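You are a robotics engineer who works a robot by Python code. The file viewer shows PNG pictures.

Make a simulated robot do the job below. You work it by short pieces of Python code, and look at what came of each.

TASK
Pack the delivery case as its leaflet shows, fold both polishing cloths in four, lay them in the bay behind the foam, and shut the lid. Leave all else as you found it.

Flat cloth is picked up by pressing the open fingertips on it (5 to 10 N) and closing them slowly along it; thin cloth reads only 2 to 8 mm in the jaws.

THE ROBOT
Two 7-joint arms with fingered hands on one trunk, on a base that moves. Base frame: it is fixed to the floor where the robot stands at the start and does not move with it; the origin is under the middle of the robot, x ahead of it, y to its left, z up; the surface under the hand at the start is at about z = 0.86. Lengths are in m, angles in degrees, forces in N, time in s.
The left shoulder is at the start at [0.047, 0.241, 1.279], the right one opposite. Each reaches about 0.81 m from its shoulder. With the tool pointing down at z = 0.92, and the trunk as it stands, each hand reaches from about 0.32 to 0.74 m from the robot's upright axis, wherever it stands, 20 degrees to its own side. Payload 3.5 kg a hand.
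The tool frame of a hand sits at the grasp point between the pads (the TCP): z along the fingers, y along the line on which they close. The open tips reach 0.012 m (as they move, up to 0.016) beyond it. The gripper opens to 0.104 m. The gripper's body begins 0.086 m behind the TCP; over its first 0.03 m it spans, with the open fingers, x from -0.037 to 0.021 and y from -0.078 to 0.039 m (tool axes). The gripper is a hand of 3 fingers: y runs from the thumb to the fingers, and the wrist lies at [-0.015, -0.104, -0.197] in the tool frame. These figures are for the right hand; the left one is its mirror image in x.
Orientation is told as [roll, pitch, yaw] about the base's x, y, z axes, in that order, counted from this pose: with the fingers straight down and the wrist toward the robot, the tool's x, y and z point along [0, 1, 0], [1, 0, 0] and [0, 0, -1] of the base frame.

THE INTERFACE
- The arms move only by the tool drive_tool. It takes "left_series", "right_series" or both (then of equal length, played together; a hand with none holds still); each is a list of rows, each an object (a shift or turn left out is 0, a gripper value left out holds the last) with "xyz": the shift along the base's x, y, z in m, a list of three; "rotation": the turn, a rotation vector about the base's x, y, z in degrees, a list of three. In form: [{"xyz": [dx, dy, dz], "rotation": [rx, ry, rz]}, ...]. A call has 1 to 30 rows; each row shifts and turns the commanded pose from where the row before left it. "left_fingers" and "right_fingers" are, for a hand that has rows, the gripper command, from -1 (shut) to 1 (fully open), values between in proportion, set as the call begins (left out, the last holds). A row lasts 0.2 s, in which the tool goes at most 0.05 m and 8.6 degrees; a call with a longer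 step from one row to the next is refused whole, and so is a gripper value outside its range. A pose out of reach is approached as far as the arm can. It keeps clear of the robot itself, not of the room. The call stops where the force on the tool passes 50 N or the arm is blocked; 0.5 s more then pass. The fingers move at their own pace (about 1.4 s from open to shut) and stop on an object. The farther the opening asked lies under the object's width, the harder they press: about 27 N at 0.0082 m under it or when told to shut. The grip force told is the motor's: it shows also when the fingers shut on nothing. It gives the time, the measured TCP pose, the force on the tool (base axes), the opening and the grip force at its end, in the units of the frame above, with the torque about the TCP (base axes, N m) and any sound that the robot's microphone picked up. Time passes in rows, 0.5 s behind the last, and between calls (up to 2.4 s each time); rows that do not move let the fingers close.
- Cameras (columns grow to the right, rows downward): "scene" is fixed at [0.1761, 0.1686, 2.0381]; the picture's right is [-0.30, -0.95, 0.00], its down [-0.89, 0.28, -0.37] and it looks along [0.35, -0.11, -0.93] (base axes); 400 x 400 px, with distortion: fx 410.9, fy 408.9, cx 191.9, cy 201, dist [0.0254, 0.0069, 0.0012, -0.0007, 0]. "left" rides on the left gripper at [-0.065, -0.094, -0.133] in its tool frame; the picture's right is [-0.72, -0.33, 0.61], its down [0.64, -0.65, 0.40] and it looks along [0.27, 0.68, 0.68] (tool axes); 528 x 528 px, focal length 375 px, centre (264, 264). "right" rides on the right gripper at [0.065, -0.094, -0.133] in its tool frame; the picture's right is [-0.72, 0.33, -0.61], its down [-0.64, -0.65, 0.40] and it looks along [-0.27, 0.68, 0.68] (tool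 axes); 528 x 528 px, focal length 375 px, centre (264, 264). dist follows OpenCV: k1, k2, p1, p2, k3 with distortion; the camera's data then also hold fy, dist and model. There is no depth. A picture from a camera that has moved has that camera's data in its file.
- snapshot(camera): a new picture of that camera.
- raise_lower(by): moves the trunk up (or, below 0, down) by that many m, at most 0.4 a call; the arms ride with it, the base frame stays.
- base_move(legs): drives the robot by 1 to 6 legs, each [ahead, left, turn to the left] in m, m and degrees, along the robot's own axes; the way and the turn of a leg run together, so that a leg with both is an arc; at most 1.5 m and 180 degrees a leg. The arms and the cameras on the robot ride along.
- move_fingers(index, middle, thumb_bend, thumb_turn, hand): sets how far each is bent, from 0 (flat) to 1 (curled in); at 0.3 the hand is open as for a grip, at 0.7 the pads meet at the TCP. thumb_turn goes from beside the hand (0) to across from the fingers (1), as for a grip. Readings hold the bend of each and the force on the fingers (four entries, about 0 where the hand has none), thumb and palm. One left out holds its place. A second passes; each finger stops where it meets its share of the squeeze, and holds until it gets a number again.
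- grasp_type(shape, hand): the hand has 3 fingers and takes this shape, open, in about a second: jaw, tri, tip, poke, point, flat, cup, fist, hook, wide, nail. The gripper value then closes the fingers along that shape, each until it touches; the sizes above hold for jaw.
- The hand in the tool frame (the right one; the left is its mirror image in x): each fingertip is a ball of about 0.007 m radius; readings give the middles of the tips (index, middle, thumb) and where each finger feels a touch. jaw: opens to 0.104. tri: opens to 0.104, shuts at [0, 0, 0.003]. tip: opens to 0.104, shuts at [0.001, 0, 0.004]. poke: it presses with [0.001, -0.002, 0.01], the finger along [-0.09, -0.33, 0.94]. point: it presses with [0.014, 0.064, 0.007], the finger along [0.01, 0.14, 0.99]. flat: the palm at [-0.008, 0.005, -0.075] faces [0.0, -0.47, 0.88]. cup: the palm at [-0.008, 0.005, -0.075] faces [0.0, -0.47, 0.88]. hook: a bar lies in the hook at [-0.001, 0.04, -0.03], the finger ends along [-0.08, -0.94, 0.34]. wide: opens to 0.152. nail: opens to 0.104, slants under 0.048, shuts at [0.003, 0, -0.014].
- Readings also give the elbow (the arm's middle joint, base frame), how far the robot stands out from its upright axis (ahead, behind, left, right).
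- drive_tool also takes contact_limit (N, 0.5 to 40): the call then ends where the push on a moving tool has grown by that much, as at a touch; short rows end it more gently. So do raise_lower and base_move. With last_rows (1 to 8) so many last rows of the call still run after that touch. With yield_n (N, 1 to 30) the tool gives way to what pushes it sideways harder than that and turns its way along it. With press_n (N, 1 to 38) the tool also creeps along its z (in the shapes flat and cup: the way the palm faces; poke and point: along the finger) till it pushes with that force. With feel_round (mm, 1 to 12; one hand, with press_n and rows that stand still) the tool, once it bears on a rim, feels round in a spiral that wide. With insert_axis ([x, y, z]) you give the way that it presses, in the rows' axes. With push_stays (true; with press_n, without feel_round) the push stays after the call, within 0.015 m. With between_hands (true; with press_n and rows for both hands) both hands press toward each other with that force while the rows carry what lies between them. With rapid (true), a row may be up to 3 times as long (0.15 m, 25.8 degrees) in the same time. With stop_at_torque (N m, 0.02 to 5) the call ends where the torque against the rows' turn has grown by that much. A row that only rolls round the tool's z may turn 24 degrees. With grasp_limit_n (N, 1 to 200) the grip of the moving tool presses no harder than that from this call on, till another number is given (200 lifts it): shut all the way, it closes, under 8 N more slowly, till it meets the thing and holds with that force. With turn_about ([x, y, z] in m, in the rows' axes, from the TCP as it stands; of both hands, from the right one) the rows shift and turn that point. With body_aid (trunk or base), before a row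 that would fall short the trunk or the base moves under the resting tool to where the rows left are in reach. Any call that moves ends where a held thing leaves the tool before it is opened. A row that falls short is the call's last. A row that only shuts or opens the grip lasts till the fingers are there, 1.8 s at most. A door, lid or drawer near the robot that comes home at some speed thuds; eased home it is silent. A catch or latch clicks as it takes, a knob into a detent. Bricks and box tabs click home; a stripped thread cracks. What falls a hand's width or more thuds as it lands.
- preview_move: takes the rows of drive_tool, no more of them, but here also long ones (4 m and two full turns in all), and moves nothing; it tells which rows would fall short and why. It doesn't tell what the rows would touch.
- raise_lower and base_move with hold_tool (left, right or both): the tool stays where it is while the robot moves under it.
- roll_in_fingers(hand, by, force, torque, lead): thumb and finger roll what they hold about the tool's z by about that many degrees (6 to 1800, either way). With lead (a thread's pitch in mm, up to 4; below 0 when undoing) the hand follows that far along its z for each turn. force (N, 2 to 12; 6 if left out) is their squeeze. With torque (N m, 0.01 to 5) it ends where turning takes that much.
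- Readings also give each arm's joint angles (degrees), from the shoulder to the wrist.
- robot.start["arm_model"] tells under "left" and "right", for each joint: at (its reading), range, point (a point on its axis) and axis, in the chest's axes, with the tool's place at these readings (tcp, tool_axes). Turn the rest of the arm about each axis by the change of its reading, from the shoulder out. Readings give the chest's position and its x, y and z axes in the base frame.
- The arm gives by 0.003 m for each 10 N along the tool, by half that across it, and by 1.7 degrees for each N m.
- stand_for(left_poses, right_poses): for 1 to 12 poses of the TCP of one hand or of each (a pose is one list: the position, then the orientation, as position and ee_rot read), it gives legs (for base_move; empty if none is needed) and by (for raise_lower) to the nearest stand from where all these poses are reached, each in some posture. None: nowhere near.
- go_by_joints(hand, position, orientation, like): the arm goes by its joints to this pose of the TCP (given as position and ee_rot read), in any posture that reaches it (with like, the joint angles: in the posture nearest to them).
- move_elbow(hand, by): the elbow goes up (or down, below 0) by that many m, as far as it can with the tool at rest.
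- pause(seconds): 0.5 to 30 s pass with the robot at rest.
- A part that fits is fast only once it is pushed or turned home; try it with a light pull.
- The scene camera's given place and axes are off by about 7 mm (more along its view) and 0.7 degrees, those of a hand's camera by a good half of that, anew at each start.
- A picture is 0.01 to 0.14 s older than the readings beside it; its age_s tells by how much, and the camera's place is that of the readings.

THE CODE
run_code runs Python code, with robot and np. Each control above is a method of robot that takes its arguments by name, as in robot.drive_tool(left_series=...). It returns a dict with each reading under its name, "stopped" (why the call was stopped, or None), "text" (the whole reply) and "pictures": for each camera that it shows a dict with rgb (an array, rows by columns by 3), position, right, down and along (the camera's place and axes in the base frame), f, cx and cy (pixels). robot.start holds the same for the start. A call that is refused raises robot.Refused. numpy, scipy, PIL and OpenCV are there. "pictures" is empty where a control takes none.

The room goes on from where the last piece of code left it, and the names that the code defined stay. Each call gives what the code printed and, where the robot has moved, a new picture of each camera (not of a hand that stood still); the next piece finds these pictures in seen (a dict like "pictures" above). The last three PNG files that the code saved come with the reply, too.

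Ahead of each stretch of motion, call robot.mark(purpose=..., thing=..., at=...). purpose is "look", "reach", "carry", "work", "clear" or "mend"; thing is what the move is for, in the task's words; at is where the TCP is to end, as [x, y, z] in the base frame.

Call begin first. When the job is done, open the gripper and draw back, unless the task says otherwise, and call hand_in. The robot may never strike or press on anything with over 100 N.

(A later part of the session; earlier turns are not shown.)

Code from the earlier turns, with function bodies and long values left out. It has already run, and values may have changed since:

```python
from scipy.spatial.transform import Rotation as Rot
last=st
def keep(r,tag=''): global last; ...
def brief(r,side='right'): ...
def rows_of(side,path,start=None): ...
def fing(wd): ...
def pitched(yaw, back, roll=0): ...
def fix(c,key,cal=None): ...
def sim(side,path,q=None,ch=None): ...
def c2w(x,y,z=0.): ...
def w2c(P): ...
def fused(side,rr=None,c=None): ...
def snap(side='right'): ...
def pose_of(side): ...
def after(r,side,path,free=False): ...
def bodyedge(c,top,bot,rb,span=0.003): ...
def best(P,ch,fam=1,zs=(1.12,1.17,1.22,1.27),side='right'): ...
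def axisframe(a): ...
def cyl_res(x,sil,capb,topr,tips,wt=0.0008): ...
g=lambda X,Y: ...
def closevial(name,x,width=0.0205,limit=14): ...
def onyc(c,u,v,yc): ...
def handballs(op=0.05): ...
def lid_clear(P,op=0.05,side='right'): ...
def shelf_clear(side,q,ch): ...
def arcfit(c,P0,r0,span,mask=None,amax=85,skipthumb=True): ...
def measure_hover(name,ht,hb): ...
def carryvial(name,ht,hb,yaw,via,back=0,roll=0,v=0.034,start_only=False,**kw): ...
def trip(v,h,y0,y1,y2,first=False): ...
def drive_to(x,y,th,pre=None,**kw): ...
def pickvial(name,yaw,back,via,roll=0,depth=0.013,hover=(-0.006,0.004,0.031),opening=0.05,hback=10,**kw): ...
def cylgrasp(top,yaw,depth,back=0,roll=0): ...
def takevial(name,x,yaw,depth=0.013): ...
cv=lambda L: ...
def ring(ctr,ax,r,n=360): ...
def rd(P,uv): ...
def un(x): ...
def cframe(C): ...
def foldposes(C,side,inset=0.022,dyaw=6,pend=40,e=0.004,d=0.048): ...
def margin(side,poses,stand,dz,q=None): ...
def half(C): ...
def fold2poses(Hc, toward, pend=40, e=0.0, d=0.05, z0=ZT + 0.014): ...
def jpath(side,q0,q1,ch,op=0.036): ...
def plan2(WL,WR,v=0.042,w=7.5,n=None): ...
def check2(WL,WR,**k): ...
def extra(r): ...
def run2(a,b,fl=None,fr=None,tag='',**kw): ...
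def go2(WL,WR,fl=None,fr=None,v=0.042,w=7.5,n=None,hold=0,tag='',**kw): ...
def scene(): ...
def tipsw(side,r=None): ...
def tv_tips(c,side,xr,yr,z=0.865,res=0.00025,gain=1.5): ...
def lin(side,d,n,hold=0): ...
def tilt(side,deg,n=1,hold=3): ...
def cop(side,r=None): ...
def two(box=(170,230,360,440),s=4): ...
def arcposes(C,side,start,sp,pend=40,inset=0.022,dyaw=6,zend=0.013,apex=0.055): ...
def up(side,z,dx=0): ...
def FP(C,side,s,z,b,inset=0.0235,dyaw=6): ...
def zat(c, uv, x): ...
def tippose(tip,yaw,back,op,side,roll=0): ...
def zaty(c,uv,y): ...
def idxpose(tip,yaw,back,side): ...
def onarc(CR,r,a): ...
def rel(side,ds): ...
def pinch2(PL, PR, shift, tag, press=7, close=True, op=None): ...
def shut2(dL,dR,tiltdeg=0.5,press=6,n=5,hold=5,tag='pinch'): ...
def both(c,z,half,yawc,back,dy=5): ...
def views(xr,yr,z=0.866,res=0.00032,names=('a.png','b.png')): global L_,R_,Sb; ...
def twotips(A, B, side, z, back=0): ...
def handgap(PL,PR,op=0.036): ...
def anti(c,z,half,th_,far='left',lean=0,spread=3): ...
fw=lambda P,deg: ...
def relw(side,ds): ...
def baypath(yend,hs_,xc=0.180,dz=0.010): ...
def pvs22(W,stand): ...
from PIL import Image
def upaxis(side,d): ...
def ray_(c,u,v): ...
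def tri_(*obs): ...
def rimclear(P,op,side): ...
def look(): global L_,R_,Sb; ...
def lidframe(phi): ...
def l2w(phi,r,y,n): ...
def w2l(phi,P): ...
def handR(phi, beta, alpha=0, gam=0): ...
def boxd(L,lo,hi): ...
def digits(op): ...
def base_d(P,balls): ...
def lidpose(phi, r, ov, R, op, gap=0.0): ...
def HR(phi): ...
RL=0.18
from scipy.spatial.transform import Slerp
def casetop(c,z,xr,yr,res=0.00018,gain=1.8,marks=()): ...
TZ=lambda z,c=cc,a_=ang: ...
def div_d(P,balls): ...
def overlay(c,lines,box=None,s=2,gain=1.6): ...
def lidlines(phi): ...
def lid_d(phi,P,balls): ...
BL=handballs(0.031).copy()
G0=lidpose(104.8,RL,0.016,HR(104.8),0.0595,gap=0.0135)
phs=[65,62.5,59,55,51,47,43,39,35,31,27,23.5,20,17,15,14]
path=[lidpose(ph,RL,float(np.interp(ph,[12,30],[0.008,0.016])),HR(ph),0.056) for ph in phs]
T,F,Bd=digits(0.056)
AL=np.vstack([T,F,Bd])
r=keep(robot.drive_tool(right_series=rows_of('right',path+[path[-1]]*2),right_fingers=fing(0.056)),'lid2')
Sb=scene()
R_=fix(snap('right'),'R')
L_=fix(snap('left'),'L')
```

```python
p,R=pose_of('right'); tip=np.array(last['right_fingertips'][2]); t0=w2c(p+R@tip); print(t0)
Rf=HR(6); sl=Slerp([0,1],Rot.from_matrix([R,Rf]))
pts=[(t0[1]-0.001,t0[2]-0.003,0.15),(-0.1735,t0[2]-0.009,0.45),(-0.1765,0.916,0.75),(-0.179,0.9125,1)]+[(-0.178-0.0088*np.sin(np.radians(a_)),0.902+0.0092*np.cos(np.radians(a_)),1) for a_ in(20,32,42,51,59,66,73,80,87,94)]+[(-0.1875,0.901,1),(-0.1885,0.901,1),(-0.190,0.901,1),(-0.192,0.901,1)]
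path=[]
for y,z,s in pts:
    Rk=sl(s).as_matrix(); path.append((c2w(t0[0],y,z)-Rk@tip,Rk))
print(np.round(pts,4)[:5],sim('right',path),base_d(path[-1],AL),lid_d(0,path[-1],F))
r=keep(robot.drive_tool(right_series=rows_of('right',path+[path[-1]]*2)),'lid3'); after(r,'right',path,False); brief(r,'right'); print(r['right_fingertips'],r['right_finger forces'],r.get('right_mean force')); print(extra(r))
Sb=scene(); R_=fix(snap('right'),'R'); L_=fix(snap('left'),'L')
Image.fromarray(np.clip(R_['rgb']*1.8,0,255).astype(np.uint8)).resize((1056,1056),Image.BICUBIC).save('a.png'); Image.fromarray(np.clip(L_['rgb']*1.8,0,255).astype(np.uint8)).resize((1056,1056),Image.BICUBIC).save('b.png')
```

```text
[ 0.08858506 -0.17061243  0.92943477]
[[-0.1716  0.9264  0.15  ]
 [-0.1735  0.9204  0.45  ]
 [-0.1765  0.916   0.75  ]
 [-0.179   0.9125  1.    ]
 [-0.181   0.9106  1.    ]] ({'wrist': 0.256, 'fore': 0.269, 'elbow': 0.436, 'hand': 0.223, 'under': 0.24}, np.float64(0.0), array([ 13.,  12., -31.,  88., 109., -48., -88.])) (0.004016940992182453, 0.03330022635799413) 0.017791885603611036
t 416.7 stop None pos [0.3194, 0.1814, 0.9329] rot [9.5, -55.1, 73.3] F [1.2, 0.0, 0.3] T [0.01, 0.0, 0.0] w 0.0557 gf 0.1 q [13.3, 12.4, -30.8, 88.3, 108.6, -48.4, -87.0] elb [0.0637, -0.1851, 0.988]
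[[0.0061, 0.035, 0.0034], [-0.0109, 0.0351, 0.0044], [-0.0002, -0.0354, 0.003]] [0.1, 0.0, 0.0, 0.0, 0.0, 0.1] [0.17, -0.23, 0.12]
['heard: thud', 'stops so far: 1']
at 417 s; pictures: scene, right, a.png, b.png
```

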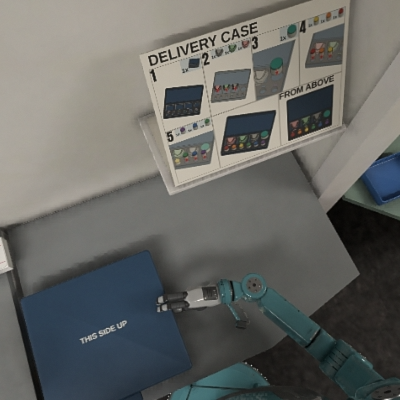

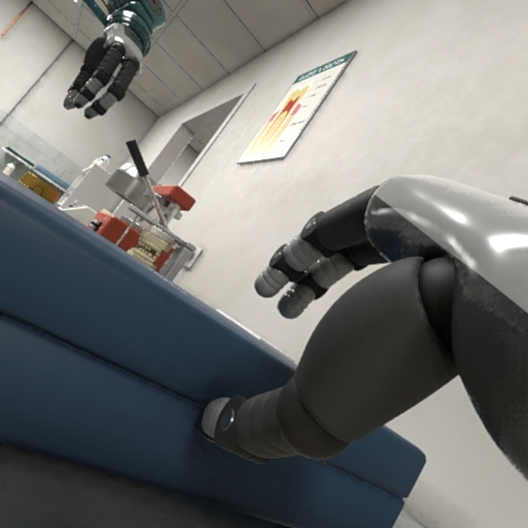

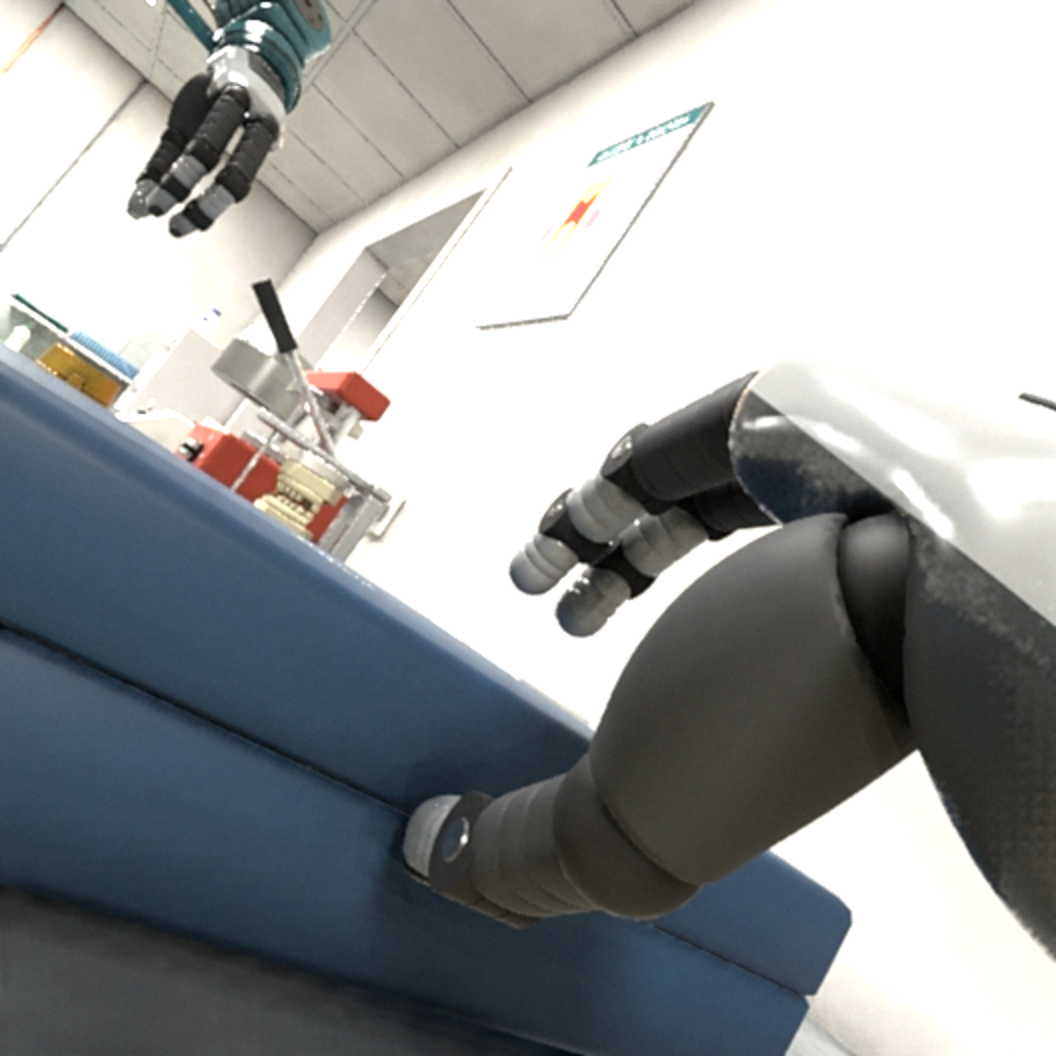

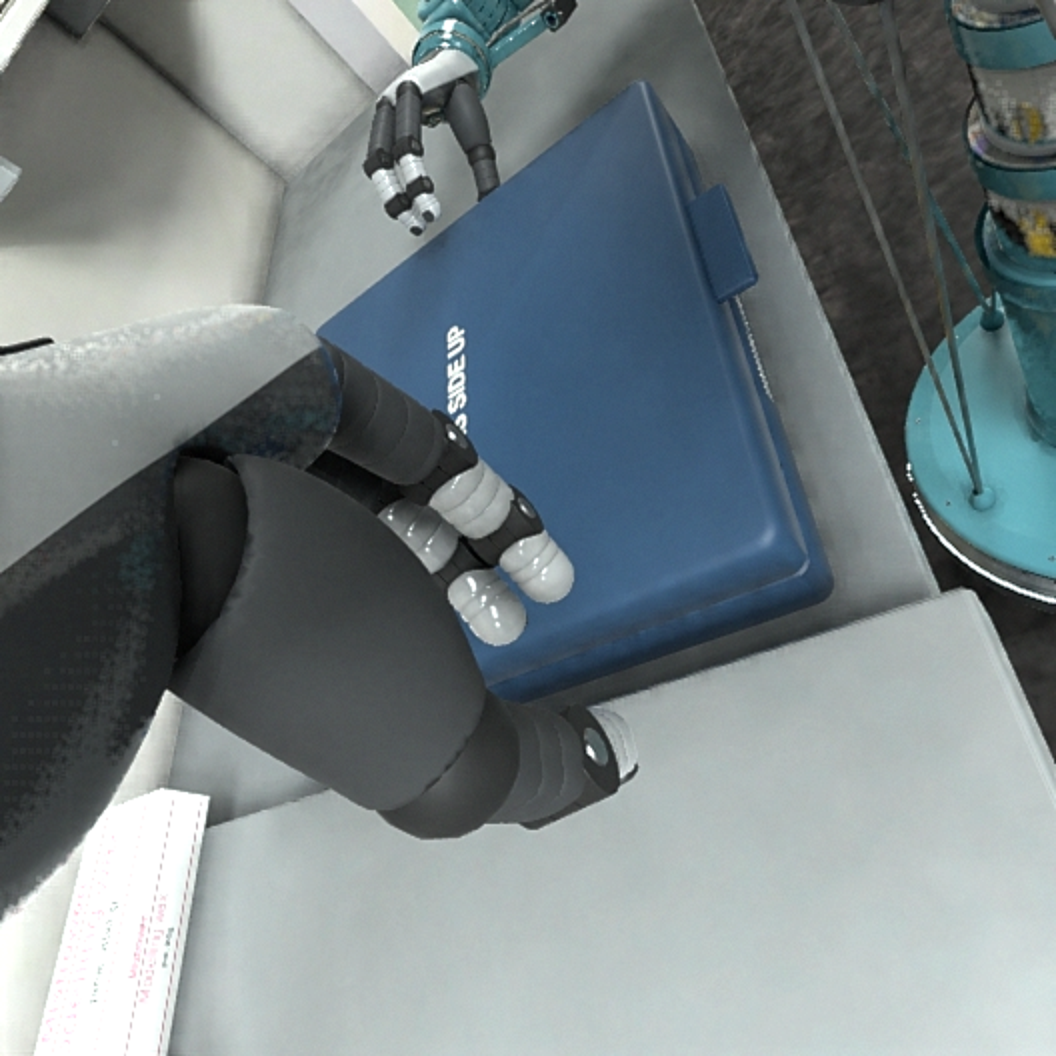

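```python
p,R=pose_of('right')
WRr=[(p+np.array([0,-0.035,0.025]),R),(np.array([0.32,0.05,1.02]),pitched(70,42))]
WLl=relw('left',[[-0.01,0.015,0.03]])
print(check2(WLl,WRr,v=0.03,w=6)); a,b=plan2(WLl,WRr,v=0.03,w=6); print(sim('right',b))
robot.mark(purpose='clear',thing='delivery case',at=[0.32,0.05,1.02])
r=go2(WLl,WRr,fl=1,fr=1,v=0.03,w=6,hold=1)
Sb=scene(); R_=fix(snap('right'),'R'); L_=fix(snap('left'),'L')
Image.fromarray(np.clip(np.hstack([L_['rgb'],R_['rgb']])*1.5,0,255).astype(np.uint8)).resize((1584,792),Image.BICUBIC).save('a.png')
S0=robot.start['pictures']['scene']['rgb']
Image.fromarray(np.hstack([S0,Sb['rgb']])).resize((1600,800),Image.LANCZOS).save('b.png')
```

```text
(7, ['every row is in reach', 'left fingertips at the last pose, as now bent (base frame): [[0.141, 0.593, 1.086], [0.156, 0.6, 1.086], [0.127, 0.637, 1.087]]'])
({'wrist': 0.249, 'fore': 0.252, 'elbow': 0.45, 'hand': 0.195, 'under': 0.242}, np.float64(0.0), array([ 10.,  42., -25., 123.,  89., -36., -47.]))
t 418.5 stop None pos [0.1363, 0.6138, 1.0902] rot [0.2, 0.0, -64.9] F [0.1, 0.1, 0.5] T [0.01, 0.0, -0.02] w 0.1016 gf 0.0 q [63.2, 119.1, -72.8, 105.4, 139.8, -73.2, -91.2] elb [-0.1492, 0.6161, 1.3473]
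   tips [[-0.006, 0.0537, 0.0042], [0.0115, 0.0592, 0.0041], [-0.0001, -0.06, 0.0023]] ff [0.0, 0.1, 0.0, 0.0, 0.0, 0.0] None
t 418.5 stop None pos [0.3194, 0.0497, 1.0213] rot [-0.2, -42.1, 70.4] F [0.2, 0.3, -0.2] T [-0.02, -0.02, -0.01] w 0.0991 gf 0.1 q [10.1, 42.2, -25.1, 123.2, 89.7, -36.3, -47.2] elb [0.0498, -0.3301, 1.0492]
   tips [[0.0064, 0.0586, 0.0034], [-0.0117, 0.0582, 0.0033], [0.0001, -0.0584, 0.0021]] ff [0.0, 0.0, 0.1, 0.0, 0.1, 0.0] None
['stops so far: 1']
at 419 s; pictures: scene, right, left, a.png, b.png
```

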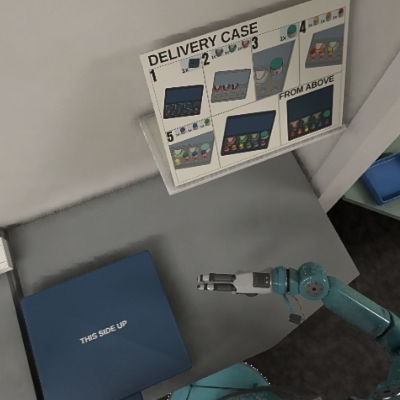

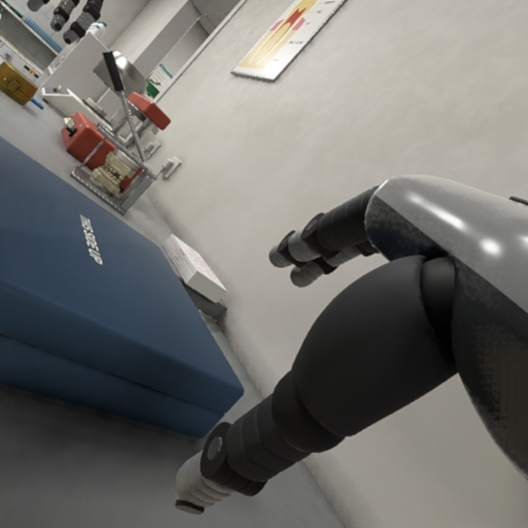

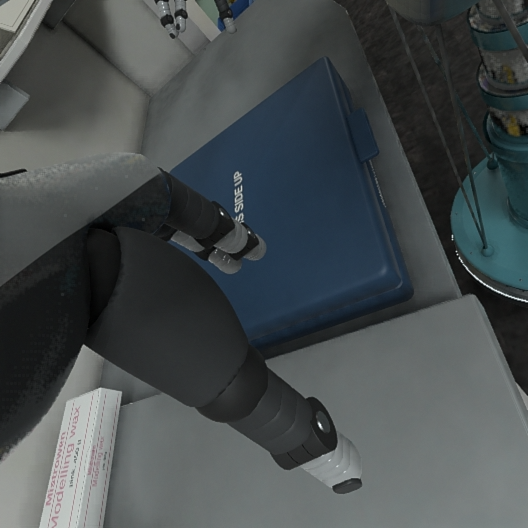

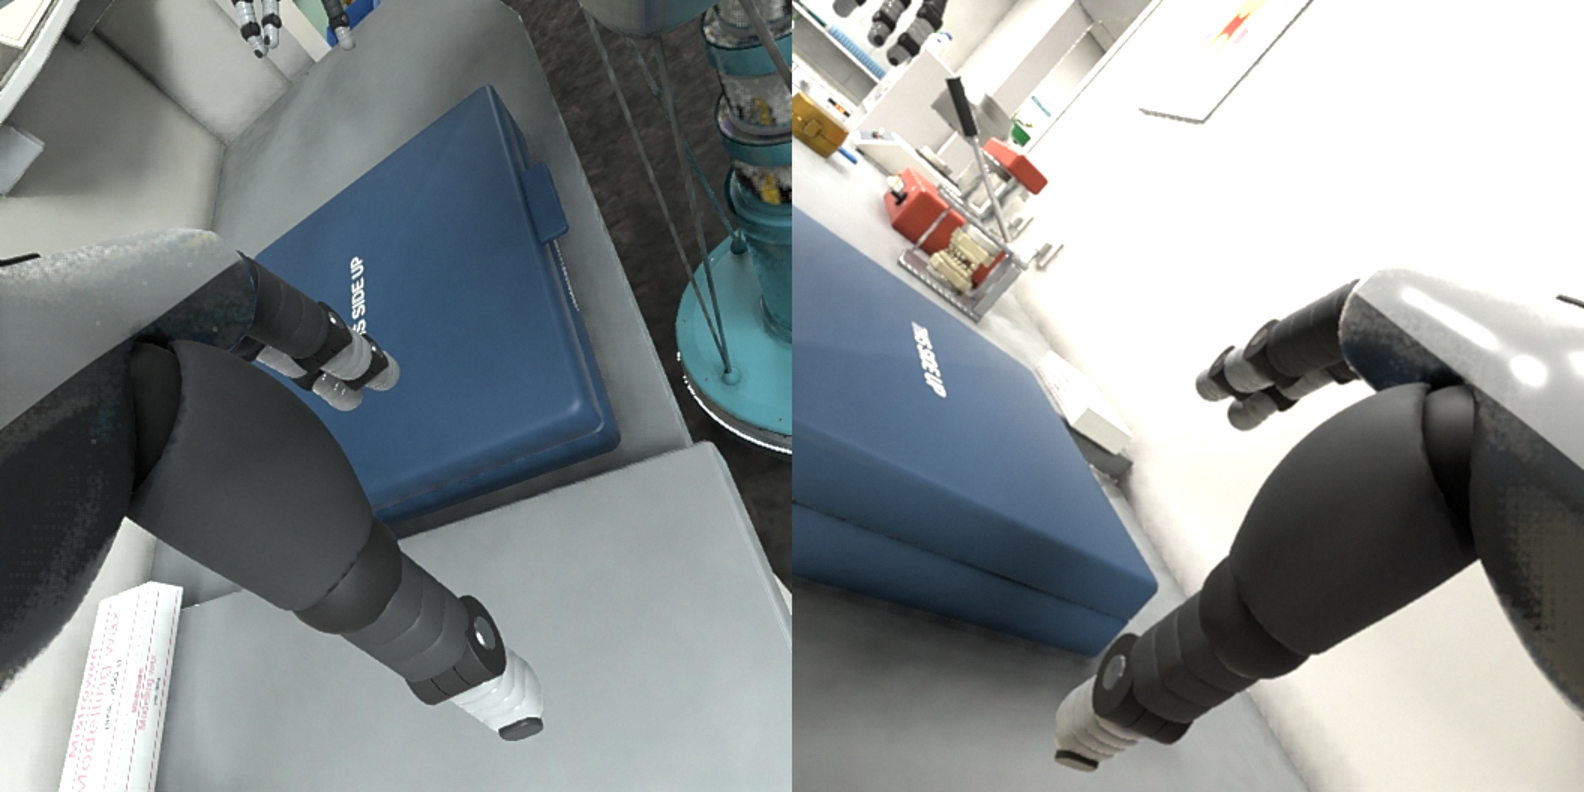

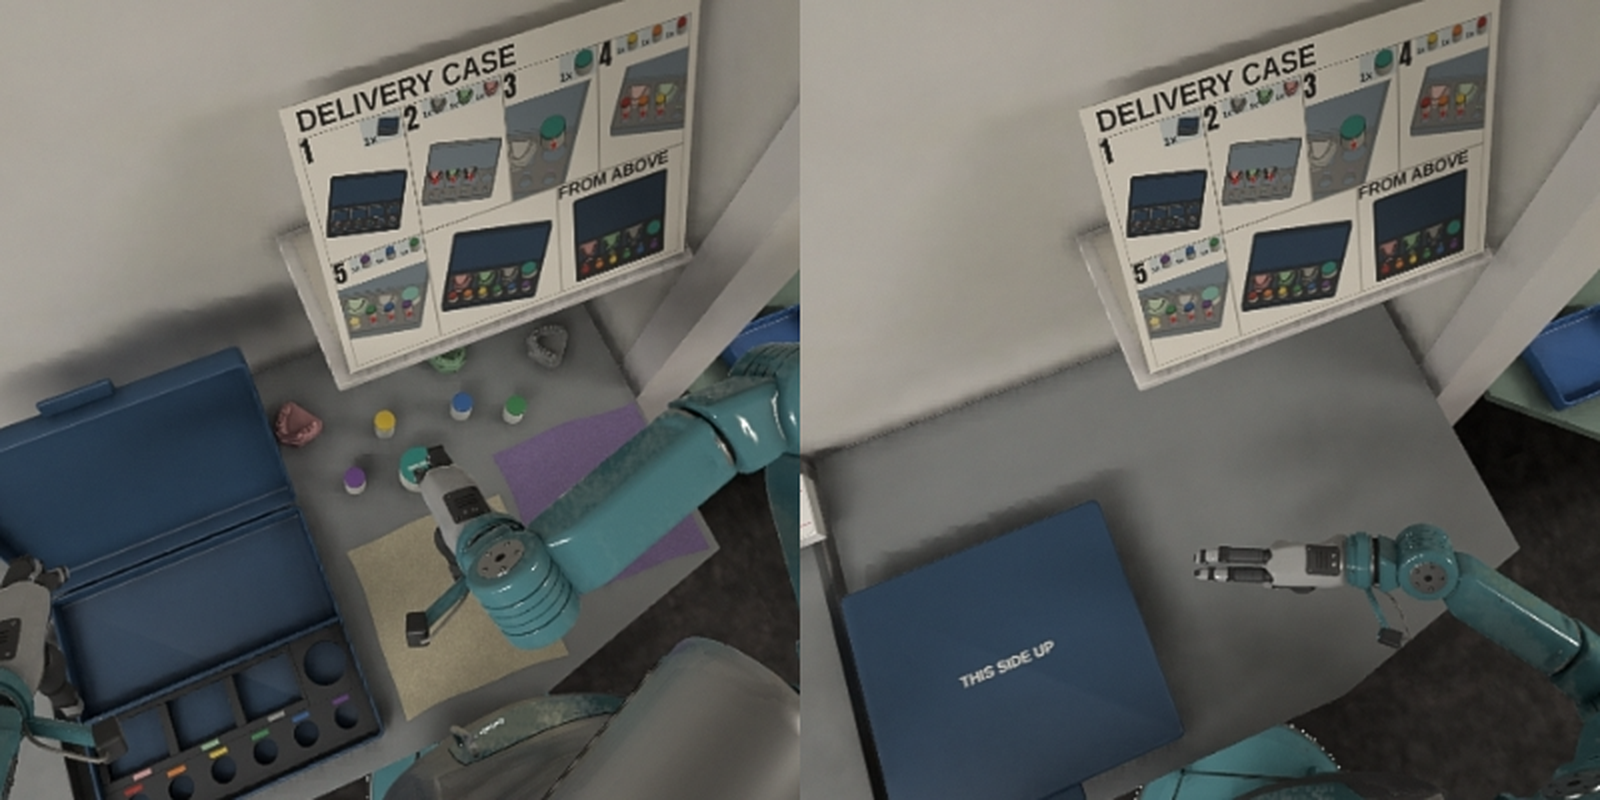

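Request:
hand_in()

```text
Handed in.
```

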